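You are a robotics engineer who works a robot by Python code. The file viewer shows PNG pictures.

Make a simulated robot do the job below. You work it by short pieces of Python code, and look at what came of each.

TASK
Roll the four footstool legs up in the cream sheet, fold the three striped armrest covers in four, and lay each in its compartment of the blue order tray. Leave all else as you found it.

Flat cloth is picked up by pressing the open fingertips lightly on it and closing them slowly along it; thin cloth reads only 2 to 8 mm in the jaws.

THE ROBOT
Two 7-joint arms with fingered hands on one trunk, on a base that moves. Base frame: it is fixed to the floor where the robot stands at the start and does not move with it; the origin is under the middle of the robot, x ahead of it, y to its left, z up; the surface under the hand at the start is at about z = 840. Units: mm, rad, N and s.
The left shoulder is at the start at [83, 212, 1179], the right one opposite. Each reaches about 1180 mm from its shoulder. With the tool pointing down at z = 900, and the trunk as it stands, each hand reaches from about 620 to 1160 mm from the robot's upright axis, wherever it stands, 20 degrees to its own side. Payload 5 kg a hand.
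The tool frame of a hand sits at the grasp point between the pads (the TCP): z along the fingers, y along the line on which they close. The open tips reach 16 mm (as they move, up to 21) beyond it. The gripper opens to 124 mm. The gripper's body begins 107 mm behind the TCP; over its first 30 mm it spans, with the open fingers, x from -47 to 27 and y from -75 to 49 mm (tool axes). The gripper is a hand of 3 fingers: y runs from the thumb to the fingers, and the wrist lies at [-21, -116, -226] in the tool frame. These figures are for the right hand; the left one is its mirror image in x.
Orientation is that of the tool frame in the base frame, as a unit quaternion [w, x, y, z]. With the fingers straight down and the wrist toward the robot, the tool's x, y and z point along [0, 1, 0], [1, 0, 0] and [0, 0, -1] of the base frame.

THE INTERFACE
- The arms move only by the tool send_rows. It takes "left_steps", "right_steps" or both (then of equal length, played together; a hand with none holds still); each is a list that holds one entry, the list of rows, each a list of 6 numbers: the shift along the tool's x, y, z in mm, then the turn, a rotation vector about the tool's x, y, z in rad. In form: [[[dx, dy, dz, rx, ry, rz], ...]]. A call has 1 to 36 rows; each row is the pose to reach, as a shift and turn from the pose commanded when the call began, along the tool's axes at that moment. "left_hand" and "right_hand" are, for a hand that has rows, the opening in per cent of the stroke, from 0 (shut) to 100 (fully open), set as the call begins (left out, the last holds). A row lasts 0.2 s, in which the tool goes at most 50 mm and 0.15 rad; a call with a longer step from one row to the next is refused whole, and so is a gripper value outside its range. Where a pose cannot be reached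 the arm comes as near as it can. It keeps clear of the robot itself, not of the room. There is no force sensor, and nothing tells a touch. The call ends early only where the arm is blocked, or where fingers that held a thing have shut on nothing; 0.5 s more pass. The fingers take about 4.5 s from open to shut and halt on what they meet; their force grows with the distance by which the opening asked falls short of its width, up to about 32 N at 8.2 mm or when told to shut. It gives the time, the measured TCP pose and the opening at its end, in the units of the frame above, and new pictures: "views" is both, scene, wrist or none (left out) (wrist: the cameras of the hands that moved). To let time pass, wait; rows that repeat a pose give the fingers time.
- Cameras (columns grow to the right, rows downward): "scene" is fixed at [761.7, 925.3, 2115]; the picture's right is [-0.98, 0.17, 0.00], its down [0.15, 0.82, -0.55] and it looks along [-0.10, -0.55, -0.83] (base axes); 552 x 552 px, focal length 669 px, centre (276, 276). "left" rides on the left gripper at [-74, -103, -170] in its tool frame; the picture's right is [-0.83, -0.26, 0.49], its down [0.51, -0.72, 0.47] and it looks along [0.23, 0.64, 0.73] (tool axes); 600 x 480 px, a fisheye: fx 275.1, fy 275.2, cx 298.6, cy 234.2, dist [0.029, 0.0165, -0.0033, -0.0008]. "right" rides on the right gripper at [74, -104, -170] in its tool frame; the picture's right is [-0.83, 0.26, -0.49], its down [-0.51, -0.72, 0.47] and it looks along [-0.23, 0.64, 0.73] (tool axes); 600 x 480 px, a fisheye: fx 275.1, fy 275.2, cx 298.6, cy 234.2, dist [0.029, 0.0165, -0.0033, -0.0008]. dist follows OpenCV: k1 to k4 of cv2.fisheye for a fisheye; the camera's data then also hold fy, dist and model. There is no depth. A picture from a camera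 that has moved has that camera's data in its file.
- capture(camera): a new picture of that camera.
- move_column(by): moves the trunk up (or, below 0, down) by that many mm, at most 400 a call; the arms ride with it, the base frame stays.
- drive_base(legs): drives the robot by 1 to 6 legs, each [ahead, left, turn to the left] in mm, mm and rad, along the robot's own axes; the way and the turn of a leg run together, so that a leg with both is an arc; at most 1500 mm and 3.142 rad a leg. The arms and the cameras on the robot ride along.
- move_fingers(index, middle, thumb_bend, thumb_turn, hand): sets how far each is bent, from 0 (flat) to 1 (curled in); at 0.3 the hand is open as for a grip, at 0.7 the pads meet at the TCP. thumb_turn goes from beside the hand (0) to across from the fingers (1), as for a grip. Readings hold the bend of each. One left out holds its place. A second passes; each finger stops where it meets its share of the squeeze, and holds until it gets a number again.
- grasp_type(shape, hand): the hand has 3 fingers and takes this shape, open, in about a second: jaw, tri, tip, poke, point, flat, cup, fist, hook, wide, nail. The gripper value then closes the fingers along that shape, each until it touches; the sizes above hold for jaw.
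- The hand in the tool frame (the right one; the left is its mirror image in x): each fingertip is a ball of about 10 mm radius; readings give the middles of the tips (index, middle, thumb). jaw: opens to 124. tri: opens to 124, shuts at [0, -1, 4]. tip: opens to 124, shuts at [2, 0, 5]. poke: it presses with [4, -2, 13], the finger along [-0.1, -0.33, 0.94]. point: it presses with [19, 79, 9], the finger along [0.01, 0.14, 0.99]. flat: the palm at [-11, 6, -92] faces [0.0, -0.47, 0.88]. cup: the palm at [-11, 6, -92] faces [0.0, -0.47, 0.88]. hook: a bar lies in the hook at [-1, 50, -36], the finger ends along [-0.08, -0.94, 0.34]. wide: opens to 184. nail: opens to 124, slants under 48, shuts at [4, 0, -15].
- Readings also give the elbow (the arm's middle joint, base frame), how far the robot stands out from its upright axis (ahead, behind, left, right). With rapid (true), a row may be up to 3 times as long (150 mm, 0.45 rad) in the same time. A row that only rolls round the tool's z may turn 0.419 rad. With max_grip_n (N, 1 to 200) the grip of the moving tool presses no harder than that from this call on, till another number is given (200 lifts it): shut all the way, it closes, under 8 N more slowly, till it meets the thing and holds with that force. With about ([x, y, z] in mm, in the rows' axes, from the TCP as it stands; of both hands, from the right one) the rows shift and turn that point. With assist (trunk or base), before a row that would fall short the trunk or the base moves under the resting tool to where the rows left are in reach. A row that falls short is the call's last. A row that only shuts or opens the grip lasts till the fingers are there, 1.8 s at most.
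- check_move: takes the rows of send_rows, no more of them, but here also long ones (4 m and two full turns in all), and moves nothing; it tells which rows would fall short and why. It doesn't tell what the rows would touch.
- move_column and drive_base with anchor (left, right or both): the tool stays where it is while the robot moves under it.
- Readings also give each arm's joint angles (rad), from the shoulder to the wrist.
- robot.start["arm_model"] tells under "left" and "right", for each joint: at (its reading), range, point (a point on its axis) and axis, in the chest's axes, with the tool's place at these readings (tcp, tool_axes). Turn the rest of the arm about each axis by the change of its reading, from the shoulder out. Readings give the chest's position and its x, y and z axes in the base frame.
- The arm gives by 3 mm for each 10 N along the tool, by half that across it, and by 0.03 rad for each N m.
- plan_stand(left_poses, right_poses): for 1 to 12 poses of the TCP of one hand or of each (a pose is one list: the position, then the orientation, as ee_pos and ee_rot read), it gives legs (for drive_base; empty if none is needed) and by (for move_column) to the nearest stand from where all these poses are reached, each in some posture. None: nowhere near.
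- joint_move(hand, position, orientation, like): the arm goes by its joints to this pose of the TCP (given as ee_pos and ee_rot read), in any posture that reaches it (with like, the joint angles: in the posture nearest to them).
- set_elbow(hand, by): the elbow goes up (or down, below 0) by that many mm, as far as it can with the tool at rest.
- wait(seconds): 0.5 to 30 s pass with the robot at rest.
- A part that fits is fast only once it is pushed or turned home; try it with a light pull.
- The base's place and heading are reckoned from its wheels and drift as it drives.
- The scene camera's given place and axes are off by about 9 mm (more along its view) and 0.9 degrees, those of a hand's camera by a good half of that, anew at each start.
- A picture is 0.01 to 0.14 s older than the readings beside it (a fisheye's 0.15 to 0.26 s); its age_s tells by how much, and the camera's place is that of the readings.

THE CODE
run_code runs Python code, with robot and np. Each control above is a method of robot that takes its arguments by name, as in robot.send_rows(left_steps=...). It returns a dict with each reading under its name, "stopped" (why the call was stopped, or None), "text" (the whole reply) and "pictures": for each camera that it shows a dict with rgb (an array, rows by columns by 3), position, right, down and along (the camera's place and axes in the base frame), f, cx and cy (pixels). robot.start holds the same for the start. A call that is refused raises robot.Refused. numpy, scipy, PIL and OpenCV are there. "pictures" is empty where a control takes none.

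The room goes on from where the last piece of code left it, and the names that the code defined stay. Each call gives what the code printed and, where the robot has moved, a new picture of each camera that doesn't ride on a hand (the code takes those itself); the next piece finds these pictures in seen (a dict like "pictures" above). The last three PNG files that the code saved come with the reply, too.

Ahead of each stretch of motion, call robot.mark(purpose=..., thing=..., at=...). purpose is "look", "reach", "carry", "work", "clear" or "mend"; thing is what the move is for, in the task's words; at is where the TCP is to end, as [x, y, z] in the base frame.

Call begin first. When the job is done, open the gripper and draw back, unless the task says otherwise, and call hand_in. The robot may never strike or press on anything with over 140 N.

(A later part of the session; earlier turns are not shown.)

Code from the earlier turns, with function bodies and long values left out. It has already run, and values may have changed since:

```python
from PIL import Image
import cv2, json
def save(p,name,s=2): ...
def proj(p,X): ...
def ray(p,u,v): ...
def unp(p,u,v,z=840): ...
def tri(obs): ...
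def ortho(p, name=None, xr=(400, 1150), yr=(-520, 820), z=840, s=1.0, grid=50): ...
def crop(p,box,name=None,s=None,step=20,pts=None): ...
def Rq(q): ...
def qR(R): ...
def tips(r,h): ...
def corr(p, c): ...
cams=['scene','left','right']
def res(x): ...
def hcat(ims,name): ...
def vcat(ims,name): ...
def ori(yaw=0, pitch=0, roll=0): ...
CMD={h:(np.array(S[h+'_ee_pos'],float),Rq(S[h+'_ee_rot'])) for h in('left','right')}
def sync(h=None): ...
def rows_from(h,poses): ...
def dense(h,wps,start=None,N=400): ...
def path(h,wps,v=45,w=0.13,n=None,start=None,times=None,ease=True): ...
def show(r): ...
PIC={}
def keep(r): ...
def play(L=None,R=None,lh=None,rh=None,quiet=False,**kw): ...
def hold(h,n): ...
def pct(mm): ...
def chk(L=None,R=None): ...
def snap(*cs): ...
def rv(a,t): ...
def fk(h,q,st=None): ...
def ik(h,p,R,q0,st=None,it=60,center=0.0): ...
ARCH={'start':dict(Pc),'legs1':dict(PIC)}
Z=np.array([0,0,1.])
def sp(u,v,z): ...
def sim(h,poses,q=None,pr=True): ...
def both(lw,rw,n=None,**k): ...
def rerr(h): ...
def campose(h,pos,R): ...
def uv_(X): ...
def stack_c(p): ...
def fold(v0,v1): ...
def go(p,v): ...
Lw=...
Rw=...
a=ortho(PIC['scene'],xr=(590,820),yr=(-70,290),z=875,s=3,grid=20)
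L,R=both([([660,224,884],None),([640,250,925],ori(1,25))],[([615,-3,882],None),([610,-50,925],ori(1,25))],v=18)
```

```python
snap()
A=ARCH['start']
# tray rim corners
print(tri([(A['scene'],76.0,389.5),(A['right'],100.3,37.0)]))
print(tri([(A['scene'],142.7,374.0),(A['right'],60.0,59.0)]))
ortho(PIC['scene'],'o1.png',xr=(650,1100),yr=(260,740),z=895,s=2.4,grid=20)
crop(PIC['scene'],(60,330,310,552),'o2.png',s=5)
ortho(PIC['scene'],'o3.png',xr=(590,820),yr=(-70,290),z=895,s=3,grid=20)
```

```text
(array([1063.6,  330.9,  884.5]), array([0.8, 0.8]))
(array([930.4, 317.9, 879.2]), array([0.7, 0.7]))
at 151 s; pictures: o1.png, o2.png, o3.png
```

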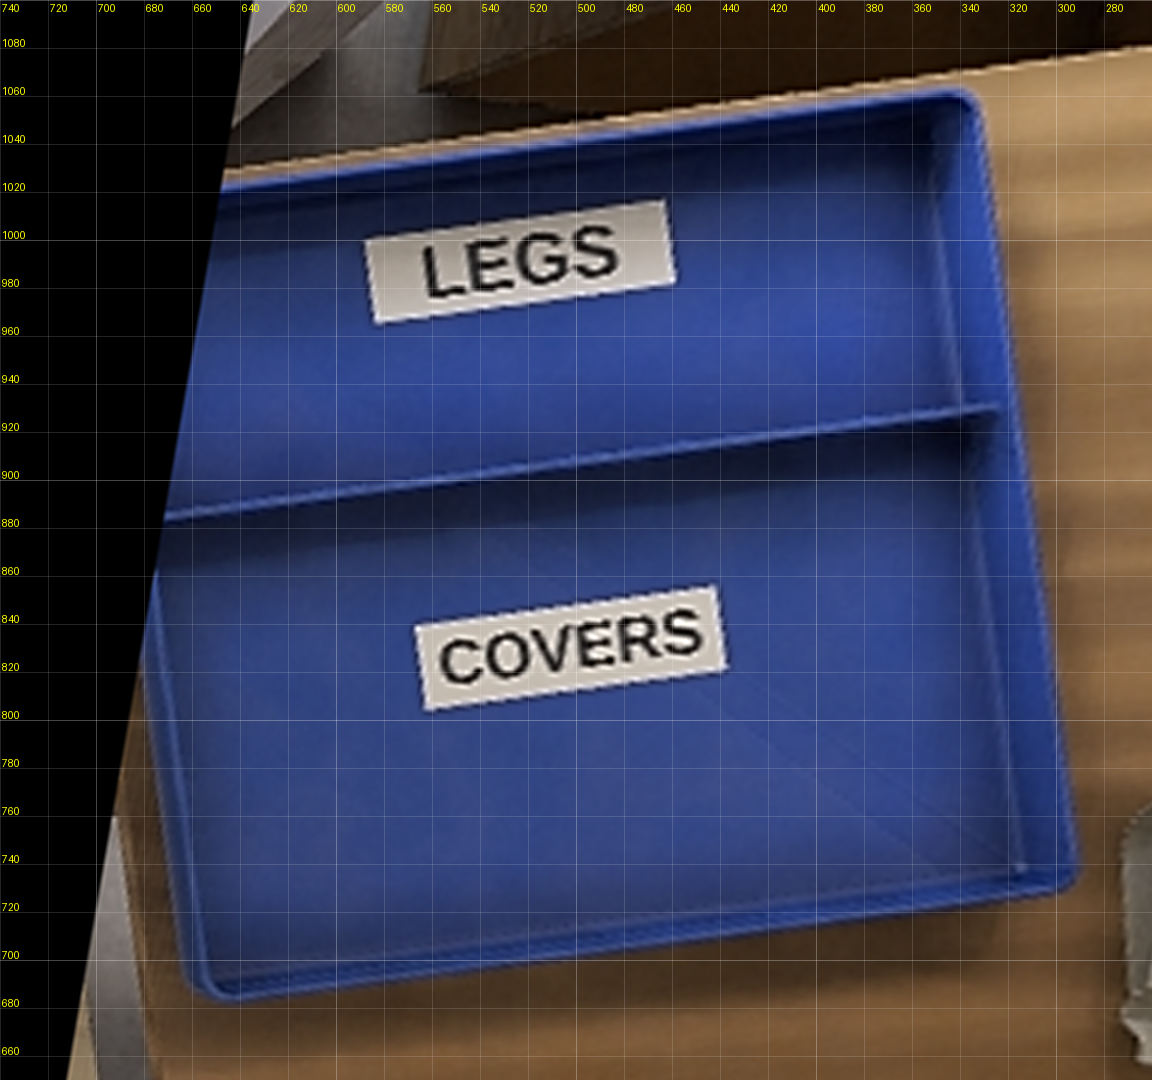

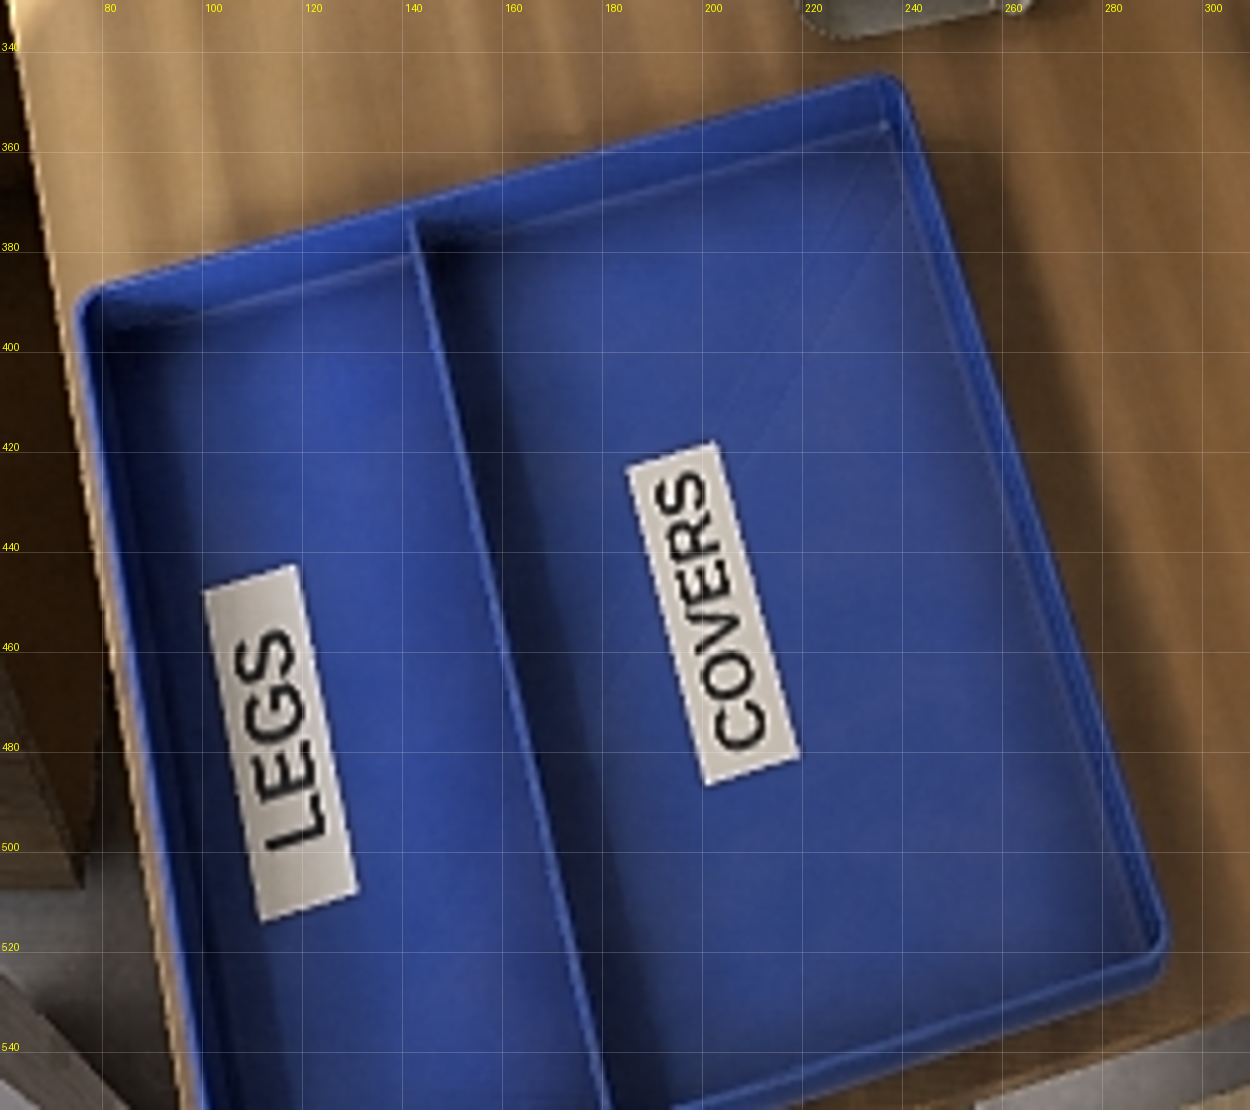

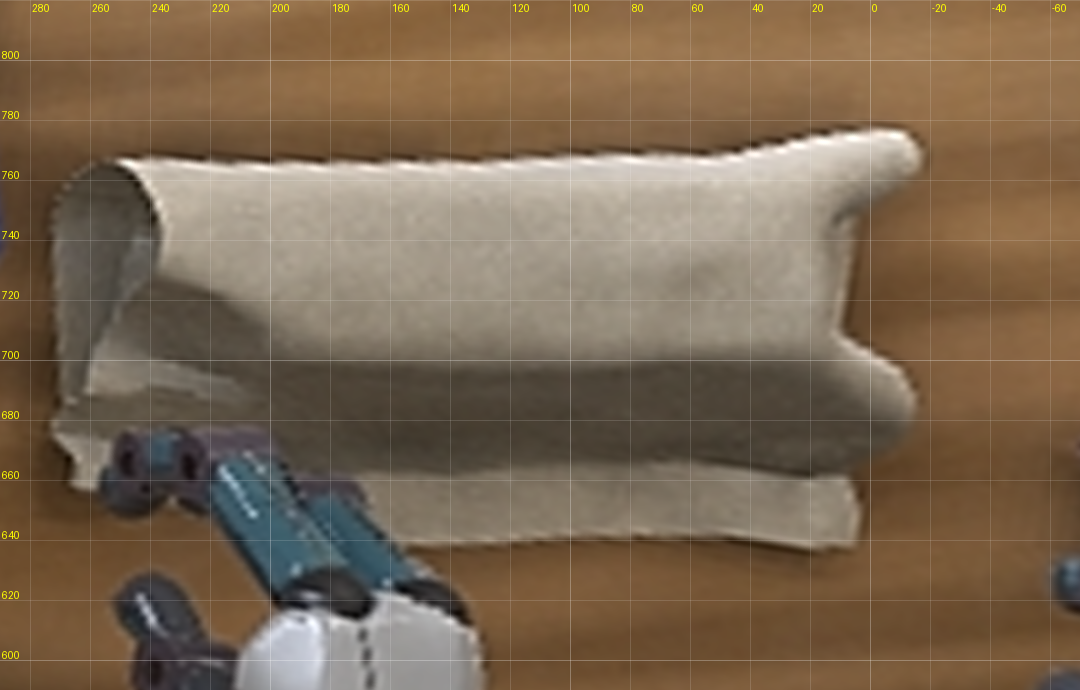

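```python
robot.mark(purpose='reach',thing='roll of legs in the cream sheet',at=[731,109,868])
Lw=[([680,200,950],ori(1,14)),([731,115,945],ori(1,0.5)),([731,109,925],None)]
Rw=[([650,-110,975],ori(1,15)),([760,-210,1010],ori(0,0))]
L,R=both(Lw,Rw,n=13)
chk(L,R)
r=play(L,R,lh=pct(106),rh=pct(64),views='wrist')
print(r['left_gripper_width'])
ortho(PIC['left'],'o1.png',xr=(620,820),yr=(-50,200),z=893,s=3,grid=20)
hcat([Image.fromarray(PIC[c]['rgb']) for c in('left','right')],'o3.png')
```

```text
every row is in reach
left fingertips at the last pose, as now bent (base frame): [[751.0, 100.0, 920.0], [751.0, 125.0, 920.0], [709.0, 109.0, 922.0]]
right fingertips at the last pose, as now bent (base frame): [[780.0, -202.0, 1006.0], [780.0, -225.0, 1006.0], [738.0, -210.0, 1008.0]]
t 154.3 stopped: None
  left [730.4, 108.4, 924.7] err [-0.6 -0.6 -0.3] rot err 0.003 w 104.7 J [ 1.81  0.78 -1.27  2.06  0.8  -1.51  1.21] elb [ 432.  526. 1081.]
  right [760.3, -210.5, 1010.7] err [ 0.3 -0.5  0.7] rot err 0.007 w 61.8 J [ 2.59  0.92 -2.04  1.98 -1.94  1.07 -1.95] elb [ 371. -573. 1310.]
104.7
at 154 s; pictures: scene, o1.png, o3.png
```

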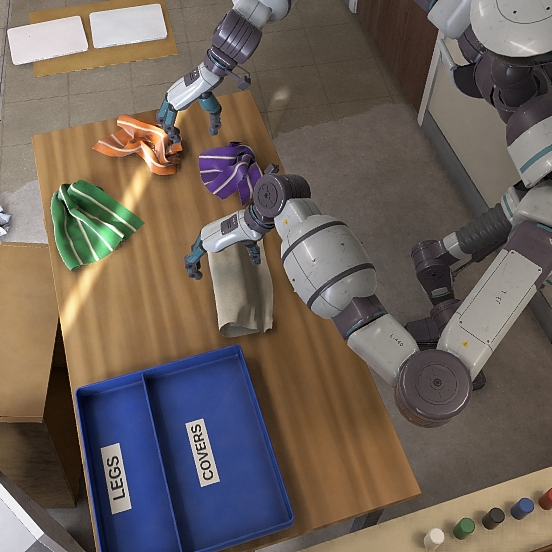

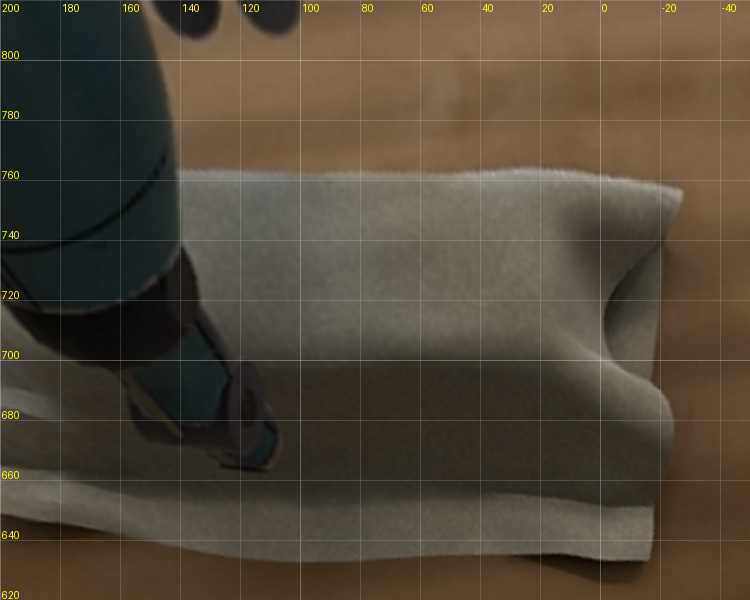

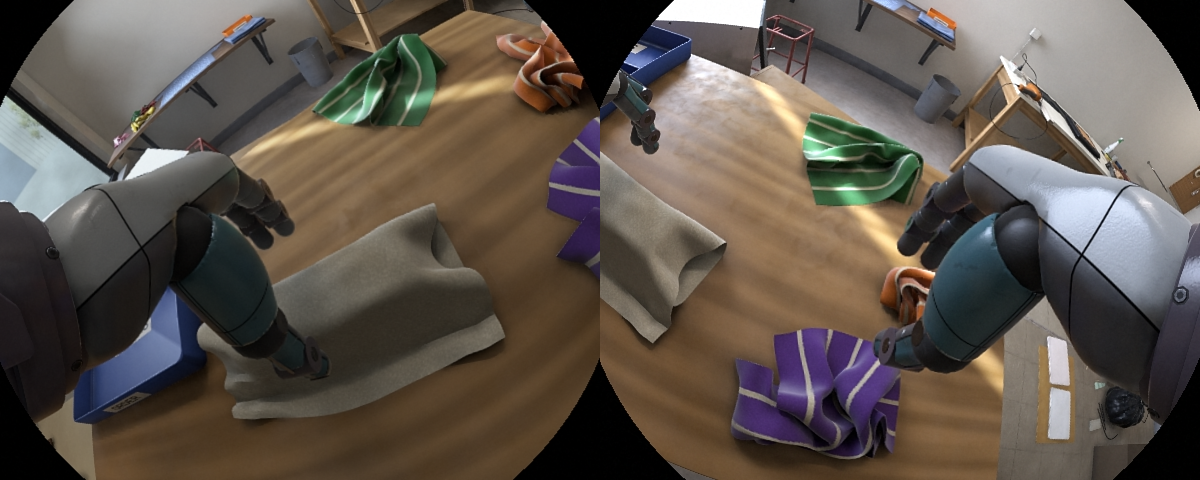

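```python
ARCH['cov0']=dict(PIC)
r=play(L=path('left',[([731.5,110,890],ori(0,0.5)),([731.5,110,867],None)],v=16))
r=play(L=hold('left',8),lh=0,max_grip_n=22,views='wrist')
print(r['left_fingertips'])
snap('right')
a=[Image.fromarray(PIC[c]['rgb']) for c in('left','right')]
hcat(a,'o3.png')
```

```text
t 155.8 stopped: None
  left [731.3, 109.5, 867.4] err [-0.2 -0.5  0.4] rot err 0.003 w 104.7 J [ 1.75  0.79 -1.32  2.04  0.72 -1.43  1.22] elb [ 422.  528. 1057.]
  right [759.9, -210.3, 1010.8] err [-0.1 -0.3  0.8] rot err 0.007 w 61.8 J [ 2.59  0.92 -2.04  1.98 -1.95  1.07 -1.95] elb [ 371. -573. 1310.]
t 160.4 stopped: None
  left [730.6, 109.5, 870.8] err [-0.9 -0.5  3.8] rot err 0.005 w 43.3 J [ 1.75  0.79 -1.32  2.04  0.73 -1.44  1.21] elb [ 423.  528. 1059.]
  right [759.8, -210.6, 1010.8] err [-0.2 -0.6  0.8] rot err 0.007 w 61.8 J [ 2.59  0.92 -2.04  1.98 -1.95  1.07 -1.95] elb [ 371. -573. 1309.]
[[-8.0, 29.3, 4.7], [15.1, 26.8, 5.5], [-1.7, -41.1, 4.2]]
at 161 s; pictures: scene, o3.png
```

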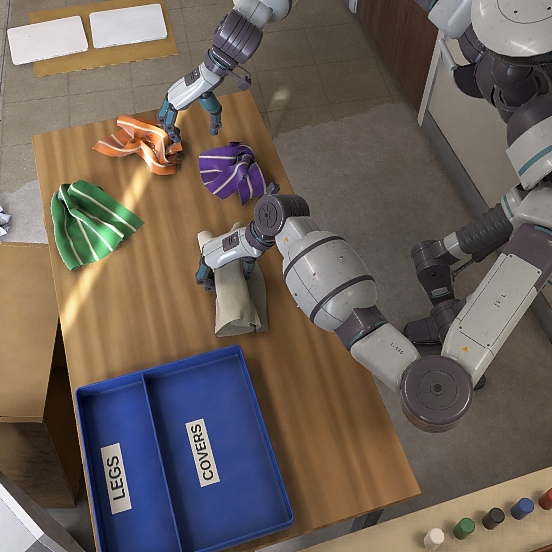

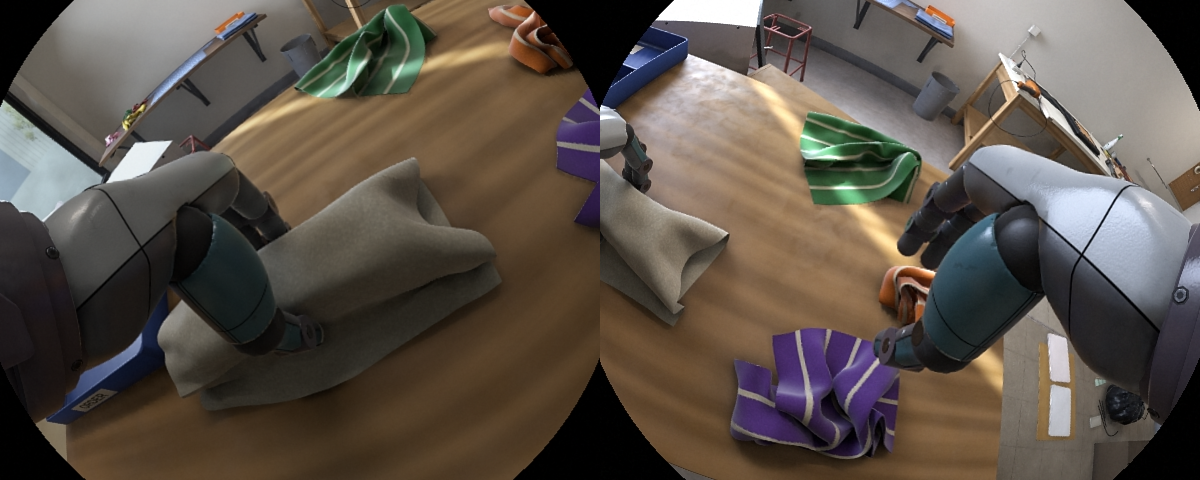

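```python
robot.mark(purpose='carry',thing='roll of legs in the cream sheet',at=[978,507,872])
r=play(L=path('left',[([731.5,110,890],None),([738,115,950],None)],v=16),views='both')
print(r['left_fingertips'])
snap('right')
hcat([Image.fromarray(PIC[c]['rgb']) for c in('left','right')],'o3.png')
crop(PIC['scene'],(160,170,320,350),'o2.png',step=0,s=6)
```

```text
t 162.4 stopped: None
  left [737.8, 114.8, 950.0] err [-0.2 -0.2  0. ] rot err 0.004 w 28.1 J [ 1.84  0.79 -1.25  2.04  0.85 -1.52  1.16] elb [ 433.  529. 1093.]
  right [760.8, -210.1, 1010.1] err [ 0.8 -0.1  0.1] rot err 0.007 w 61.8 J [ 2.59  0.92 -2.04  1.98 -1.95  1.07 -1.95] elb [ 371. -573. 1309.]
[[-7.8, 19.1, 4.2], [15.3, 18.1, 3.1], [-0.2, -30.5, 3.6]]
at 163 s; pictures: scene, o3.png, o2.png
```

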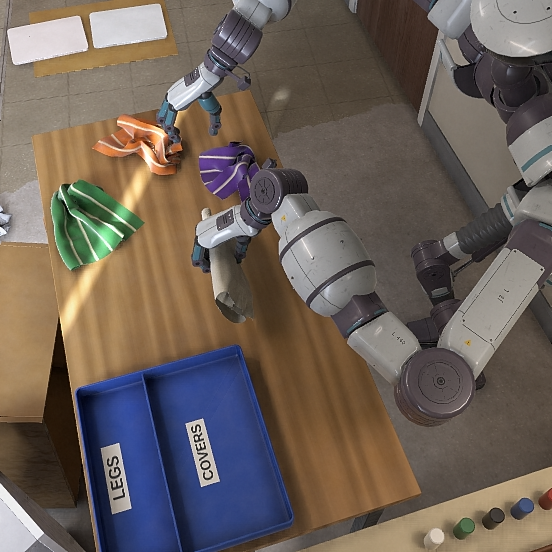

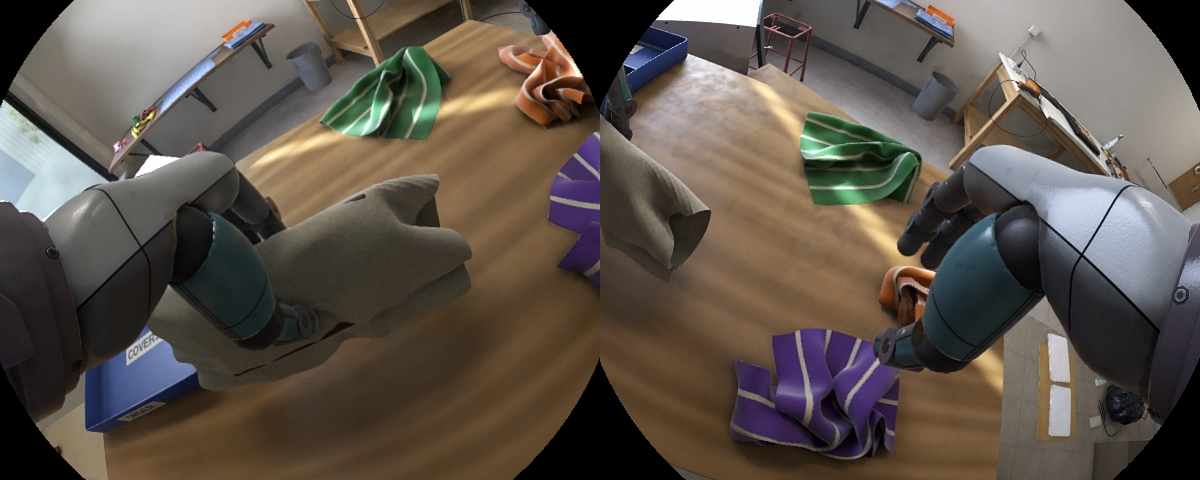

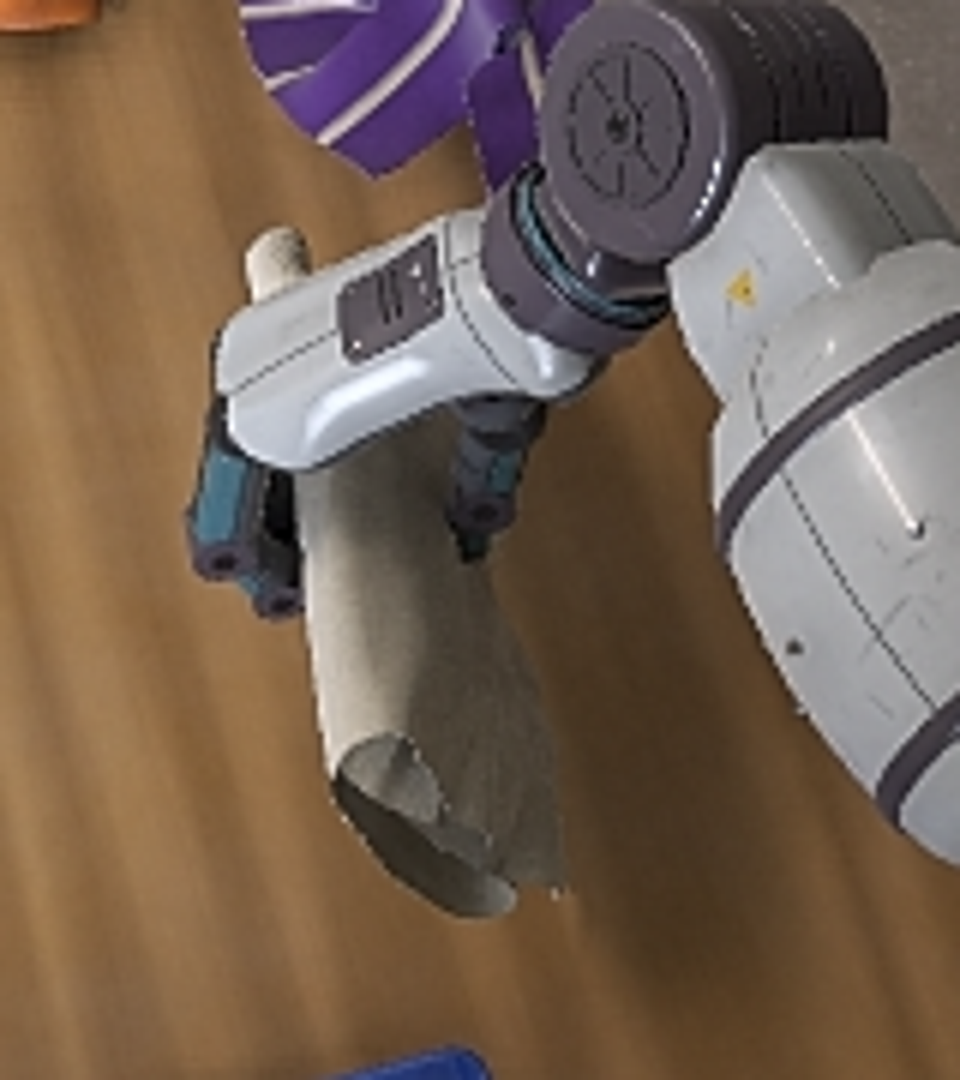

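```python
snap()
def bright(im,g=0.6): return Image.fromarray((255*(np.asarray(im)/255.)**g).astype(np.uint8))
bright(crop(PIC['left'],(130,150,500,420),step=0,s=3)).save('o1.png')
hcat([bright(crop(PIC['right'],(0,100,140,300),step=0,s=4)),crop(PIC['scene'],(180,190,280,340),step=0,s=6)],'o2.png')
```

```text
at 166 s; pictures: o1.png, o2.png
```

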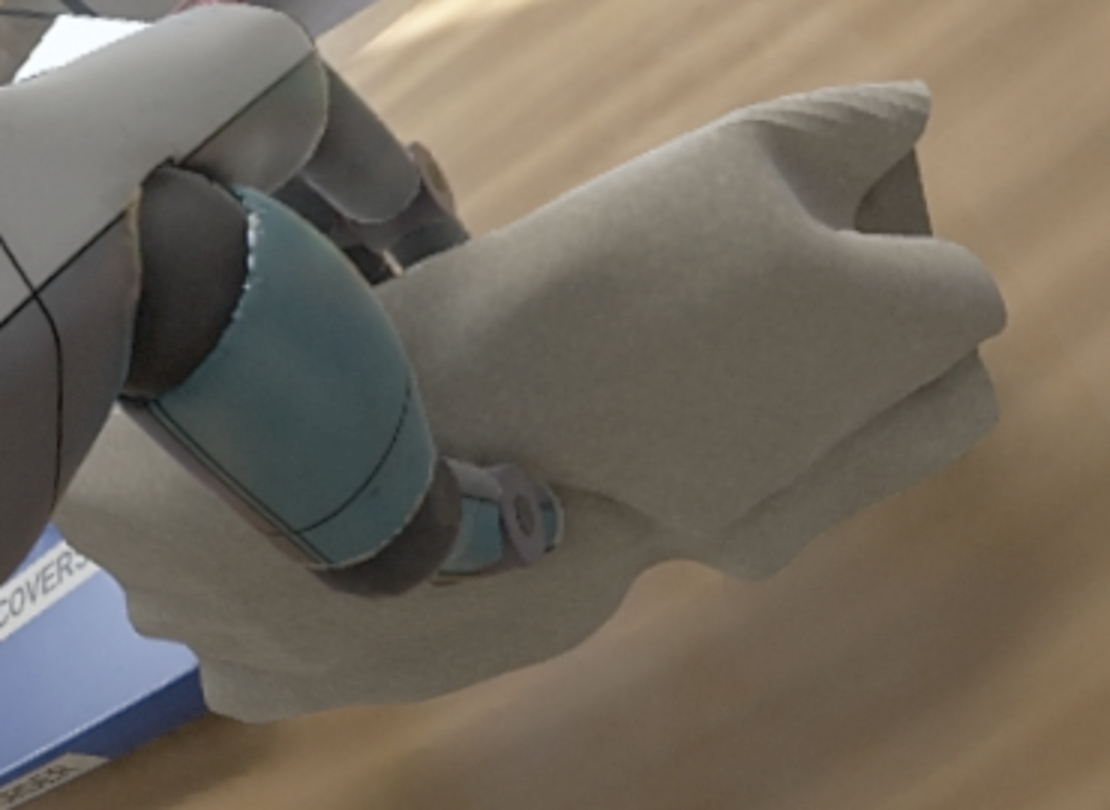

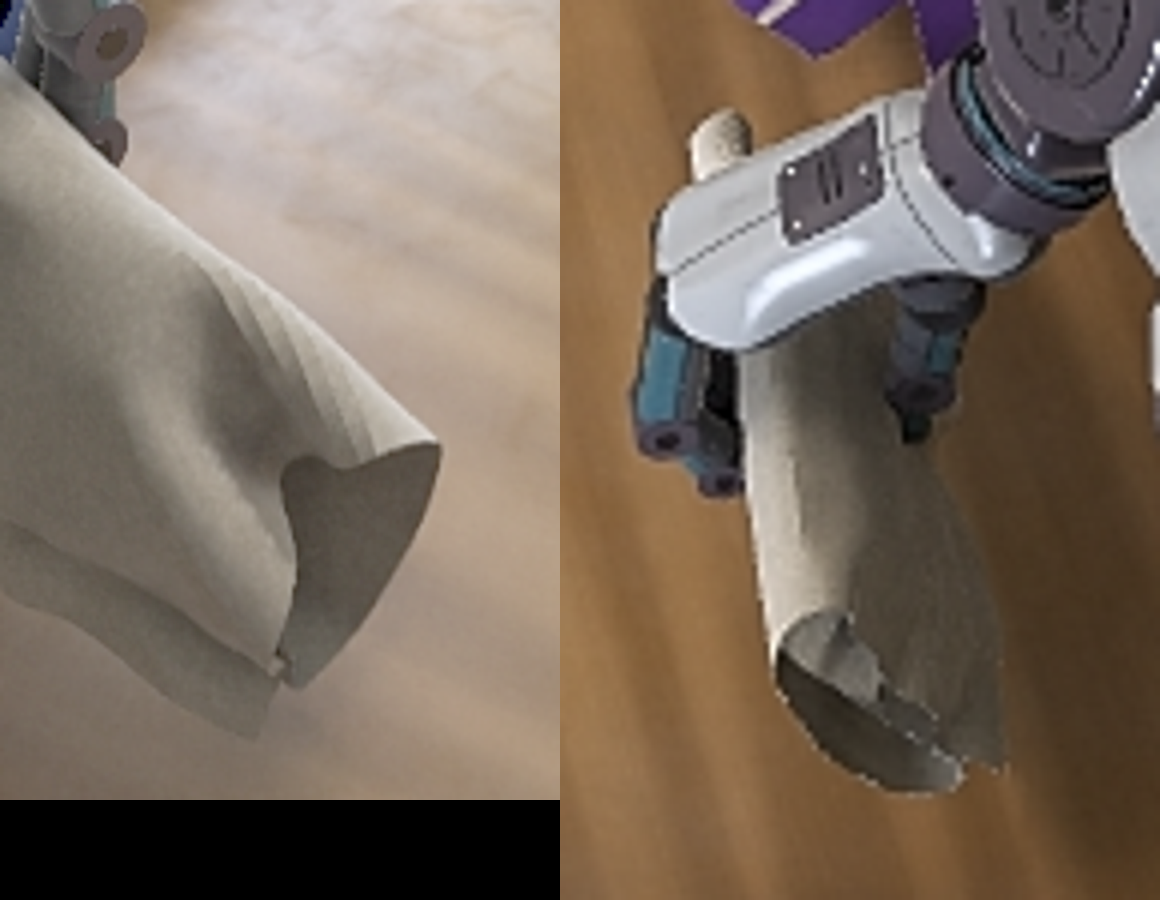

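```python
lo,e=tri([(PIC['right'],65,284.5),(PIC['left'],462.7,290)]); top,e2=tri([(PIC['right'],109.5,211),(PIC['left'],438.5,177.5)])
print(lo,e,top,e2)
hang=max(60,min(100,950-lo[2])); print('hang',hang)
YT=7.3;UT=np.array([np.cos(np.radians(YT)),np.sin(np.radians(YT)),0]);VT=np.array([-UT[1],UT[0],0])
Q=np.array([975,507,0.])
def qp(u,v,z): return Q+u*UT+v*VT+z*Z
zc=885+hang+12
L=path('left',[([770,160,zc],ori(2,0.5)),([900,400,zc],ori(6,0.5)),(qp(28,0,zc-4),ori(YT,0.5))],v=42)
chk(L=L); sim('left',L)
r=play(L=L,views='both')
print(r['left_fingertips'])
bright(crop(PIC['left'],(100,100,560,460),step=0,s=2)).save('o1.png')
crop(PIC['scene'],(0,330,260,552),'o2.png',step=0,s=4)
```

```text
[697.3  -9.6 865.5] [0.1 0.1] [765.4 -31.3 942.1] [0.9 0.9]
hang 84.5
every row is in reach
left fingertips at the last pose, as now bent (base frame): [[1021.0, 505.0, 973.0], [1017.0, 529.0, 972.0], [971.0, 508.0, 973.0]]
left max err 0.0 0.000 lowest elbow [ 430.  534. 1100.] end q [ 1.96  0.78 -1.15  0.92  1.14 -1.11  0.25] end elbow [ 445.  524. 1136.]
t 173.5 stopped: None
  left [1002.3, 511.2, 977.0] err [-0.5  0.6 -0.5] rot err 0.003 w 24.8 J [ 1.95  0.78 -1.13  0.92  1.13 -1.11  0.24] elb [ 445.  523. 1134.]
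  right [760.8, -209.9, 1010.1] err [0.8 0.1 0.1] rot err 0.007 w 61.8 J [ 2.59  0.92 -2.04  1.98 -1.95  1.07 -1.95] elb [ 371. -573. 1310.]
[[-7.4, 17.6, 3.7], [15.6, 17.1, 5.6], [1.7, -30.7, 3.9]]
at 174 s; pictures: scene, o1.png, o2.png
```

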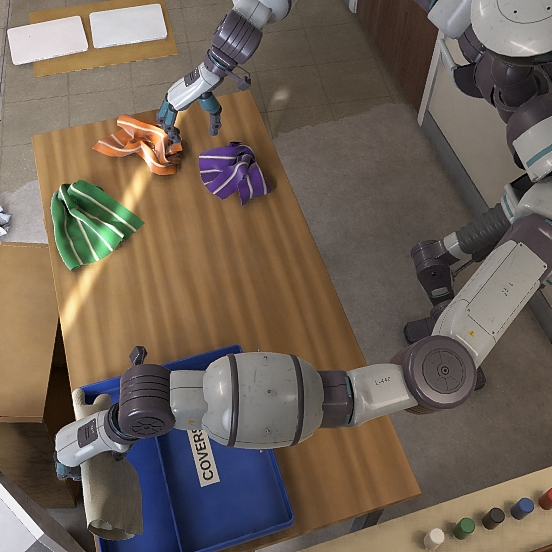

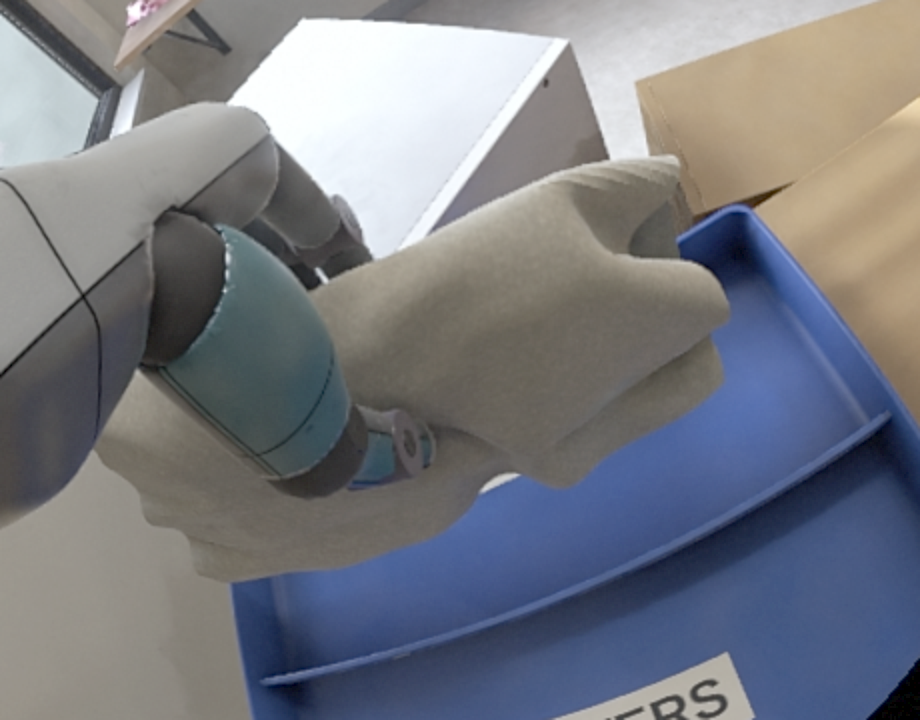

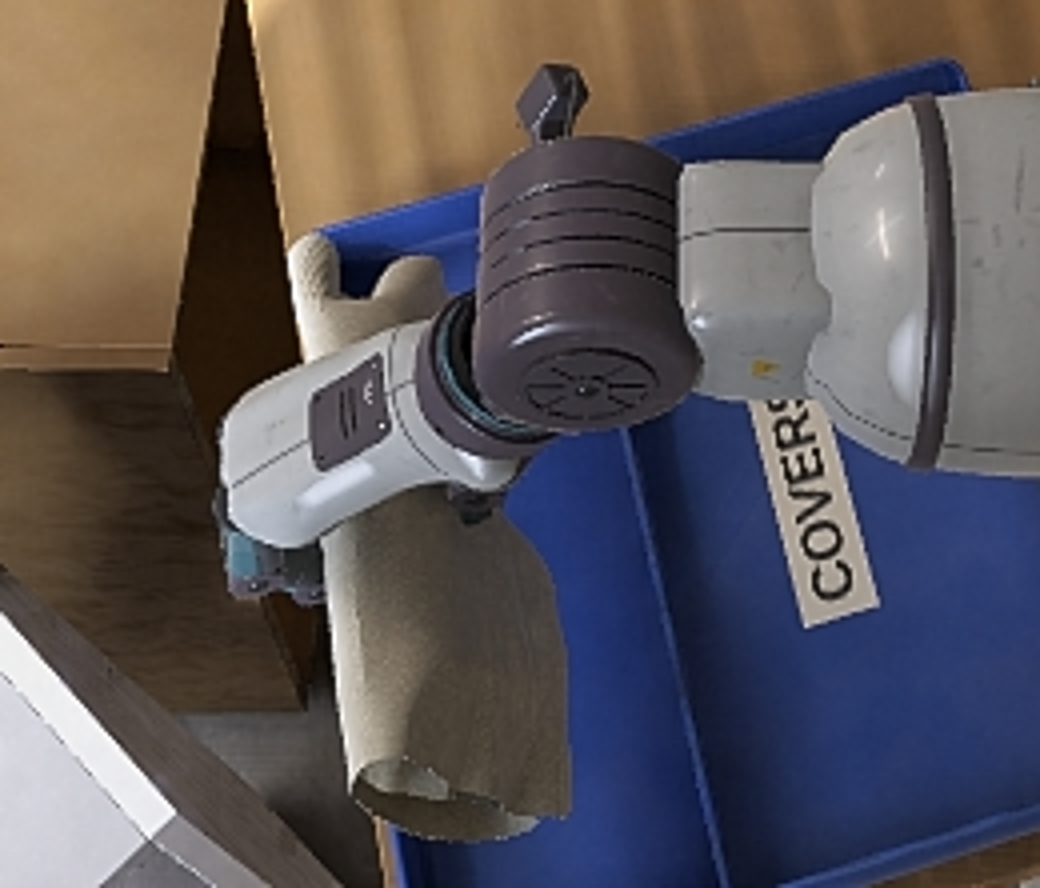

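```python
L=path('left',[(qp(38,0,945),None),(qp(34,0,930),None),(qp(15,0,914),None),(qp(-2,0,900),None)],v=13)
r=play(L=L,views='both'); print(r['left_fingertips'])
zz=900
while zz>876 and (r['left_ee_pos'][2]-zz)<0.8:
    zz-=5
    r=play(L=[(qp(-2-(900-zz)*.3,0,zz),CMD['left'][1])],views='both',quiet=True); print(zz,r['left_ee_pos'],r['left_gripper_width'],r['time_s'])
bright(crop(PIC['left'],(100,100,560,460),step=0,s=2)).save('o1.png')
crop(PIC['scene'],(0,330,260,552),'o2.png',step=0,s=4)
```

```text
t 179.5 stopped: None
  left [972.0, 507.0, 900.6] err [-1.   0.3  0.6] rot err 0.005 w 24.4 J [ 1.83  0.85 -1.15  1.07  1.11 -1.03  0.34] elb [ 412.  551. 1098.]
  right [760.7, -210.3, 1010.0] err [ 0.7 -0.3  0. ] rot err 0.007 w 61.8 J [ 2.59  0.92 -2.04  1.98 -1.95  1.07 -1.95] elb [ 371. -573. 1309.]
[[-7.4, 17.6, 3.7], [15.9, 18.6, 4.4], [0.3, -30.3, 4.2]]
895 [970.9, 506.8, 896.0] 24.4 180.0
at 180 s; pictures: scene, o1.png, o2.png
```

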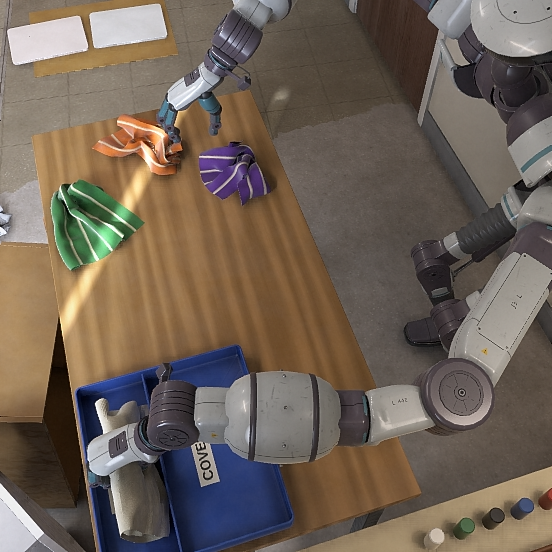

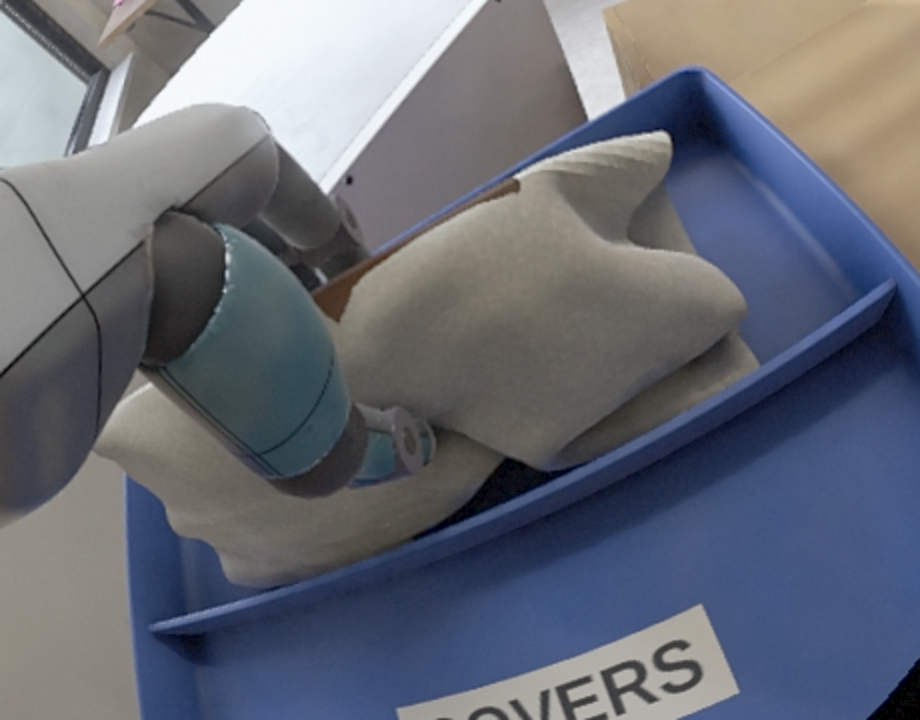

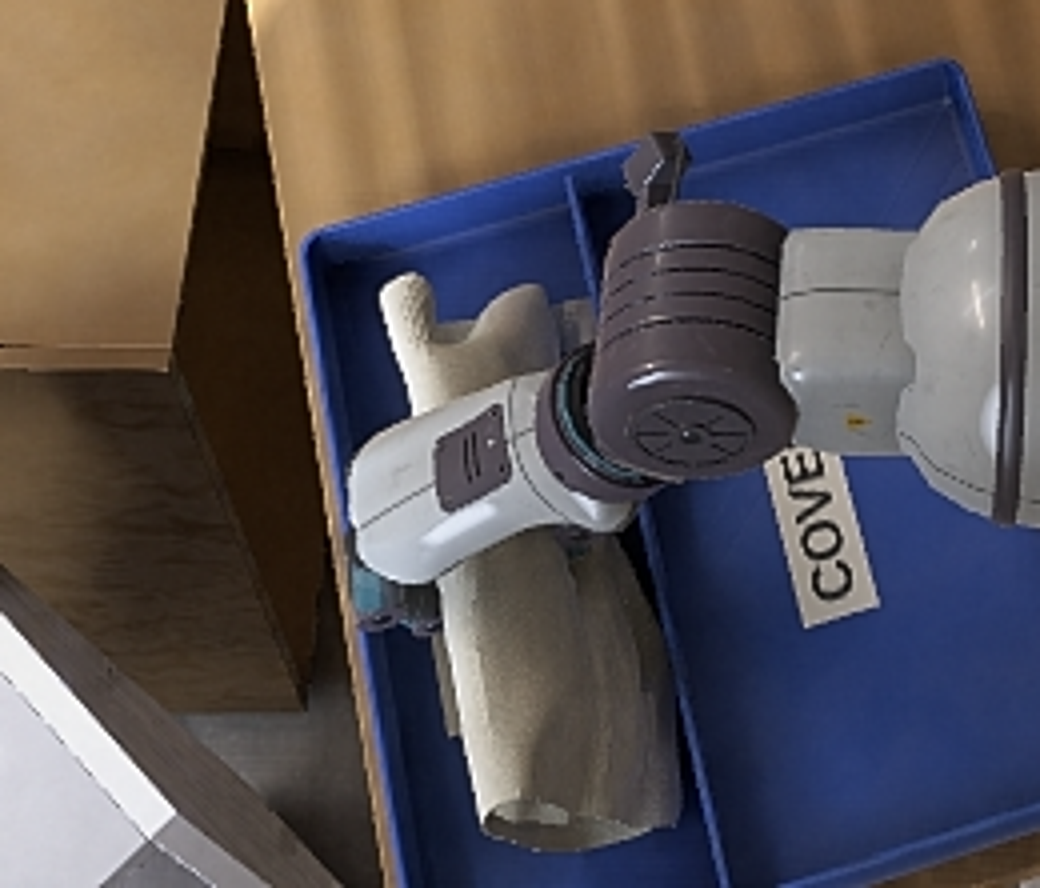

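```python
robot.mark(purpose='clear',thing='roll of legs in the cream sheet',at=list(qp(-4,0,980)))
r=play(L=[(qp(-4,0,892),CMD['left'][1])]*3,lh=pct(66),views='wrist'); a=bright(crop(PIC['left'],(100,100,560,460),step=0,s=2))
print(r['left_fingertips'])
r=play(L=path('left',[(qp(-4,0,940),None),(qp(-60,-60,1000),None)],v=24),views='both')
hcat([a,bright(crop(PIC['left'],(100,100,560,460),step=0,s=2))],'o1.png')
crop(PIC['scene'],(0,330,260,552),'o2.png',step=0,s=4)
```

```text
t 181.2 stopped: None
  left [970.1, 506.8, 891.6] err [-0.9  0.3 -0.4] rot err 0.004 w 67.0 J [ 1.82  0.86 -1.15  1.07  1.1  -1.02  0.34] elb [ 411.  551. 1094.]
  right [760.3, -210.3, 1010.4] err [ 0.3 -0.3  0.4] rot err 0.007 w 61.8 J [ 2.59  0.92 -2.04  1.98 -1.95  1.07 -1.95] elb [ 371. -573. 1309.]
[[-9.3, 45.2, 5.1], [15.9, 44.2, 5.8], [0.4, -45.0, 3.0]]
t 183.4 stopped: None
  left [922.4, 440.1, 999.5] err [-0.7  0.2 -0.5] rot err 0.004 w 66.2 J [ 1.92  0.94 -1.16  1.37  1.08 -1.23  0.54] elb [ 390.  577. 1133.]
  right [760.7, -210.1, 1010.1] err [ 0.7 -0.1  0.1] rot err 0.007 w 61.8 J [ 2.59  0.92 -2.04  1.98 -1.95  1.07 -1.95] elb [ 371. -573. 1309.]
at 183 s; pictures: scene, o1.png, o2.png
```

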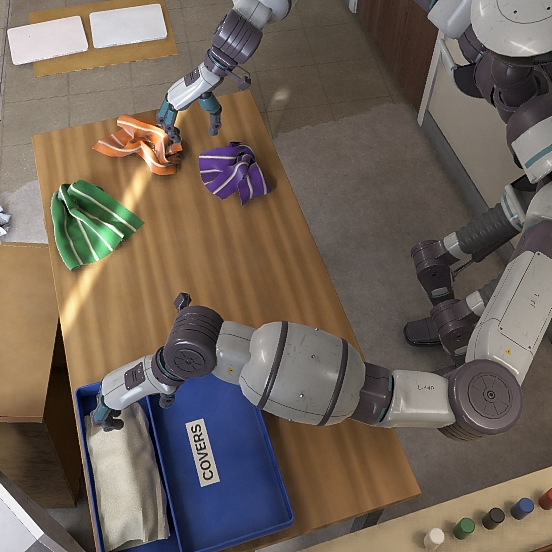

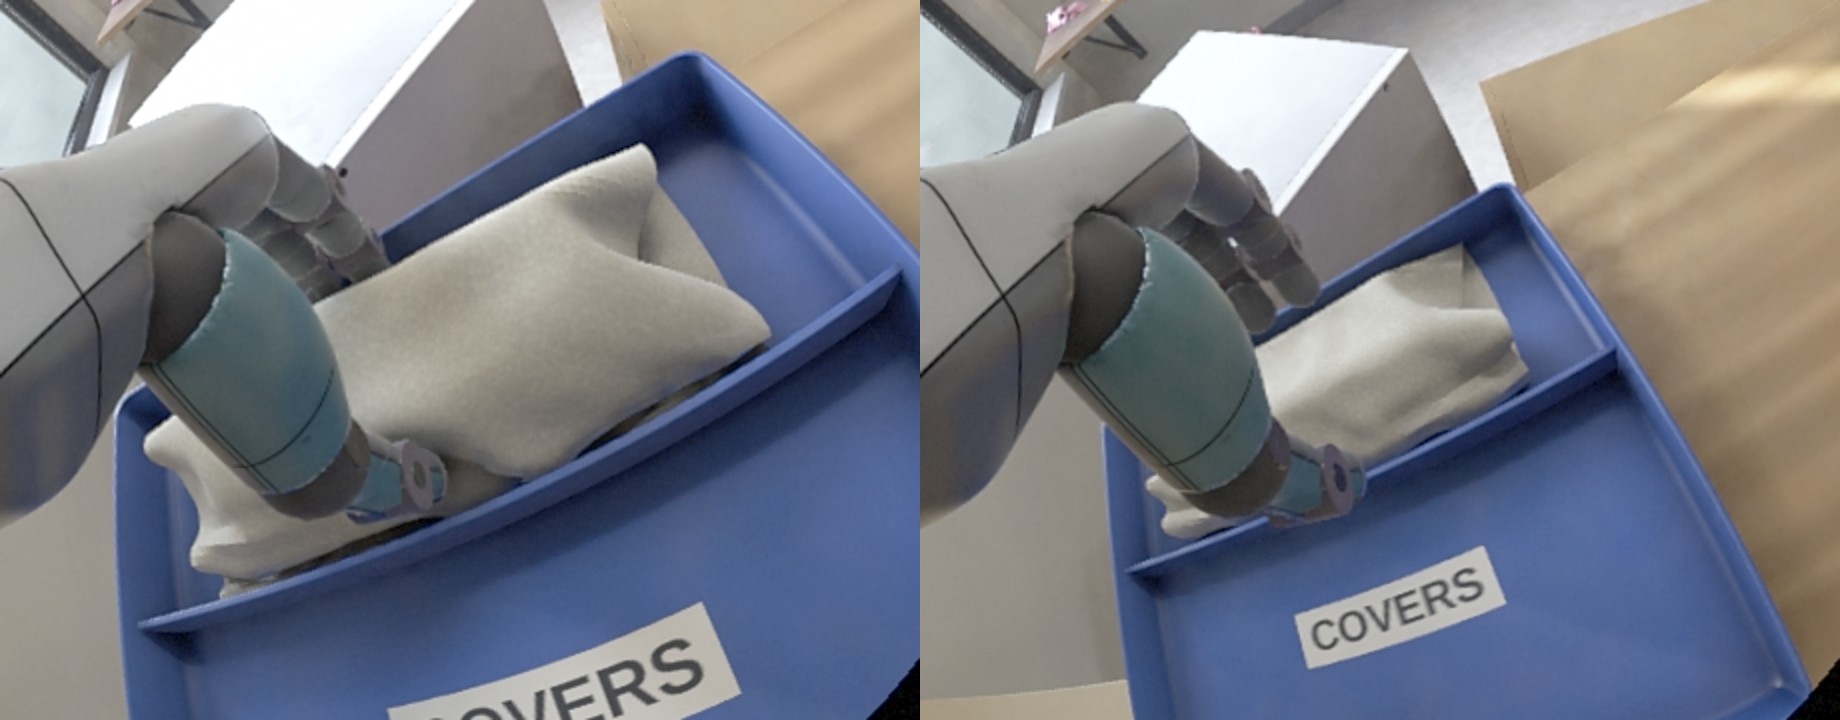

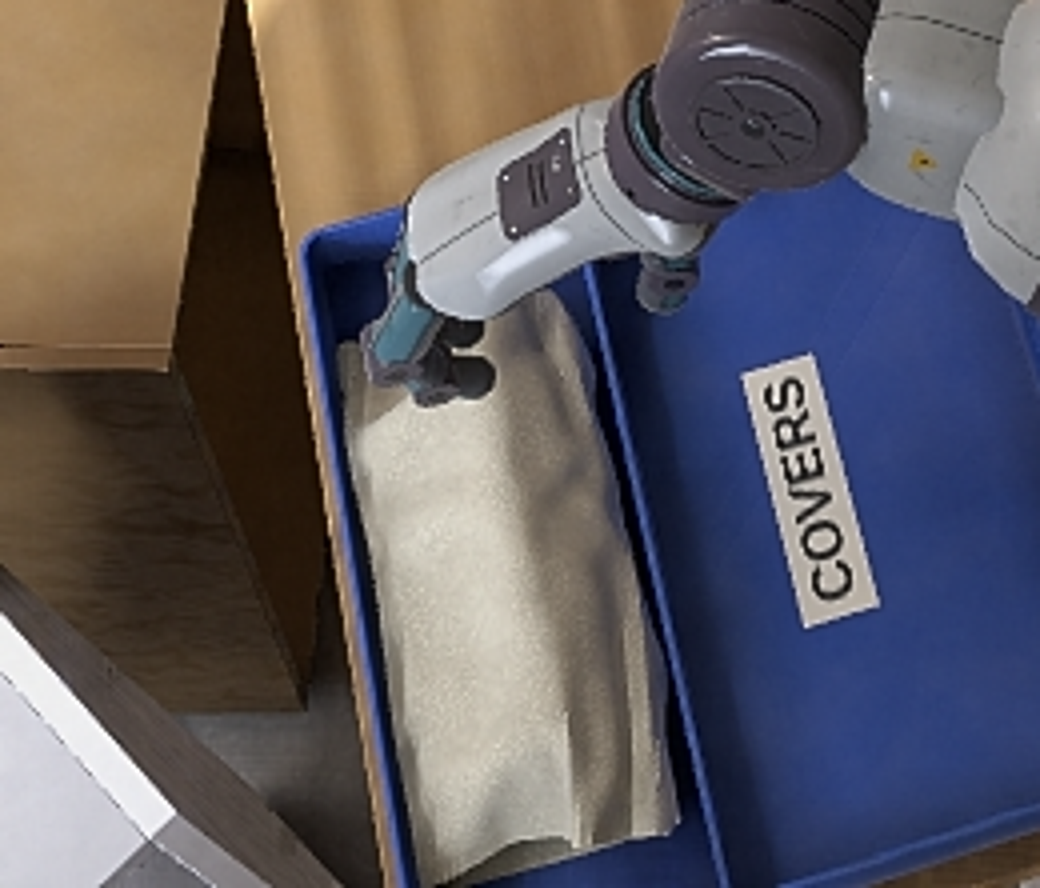

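```python
acc={}
for c in cams:
    ims=[]
    for i in range(4):
        snap(c); ims.append(PIC[c]['rgb'].astype(float))
    PIC[c]['rgb']=np.mean(ims,0).astype(np.uint8)
def enh(im):
    a=np.asarray(im); lab=cv2.cvtColor(a,cv2.COLOR_RGB2LAB); lab[...,0]=cv2.createCLAHE(2.5,(3,3)).apply(lab[...,0]); return Image.fromarray(cv2.cvtColor(lab,cv2.COLOR_LAB2RGB))
enh(crop(PIC['scene'],(75,395,185,552),step=0,s=7)).save('o1.png')
enh(crop(PIC['left'],(200,200,430,380),step=0,s=5)).save('o2.png')
save(PIC['right'],'o3.png',1.5)
```

```text
at 183 s; pictures: o1.png, o2.png, o3.png
```

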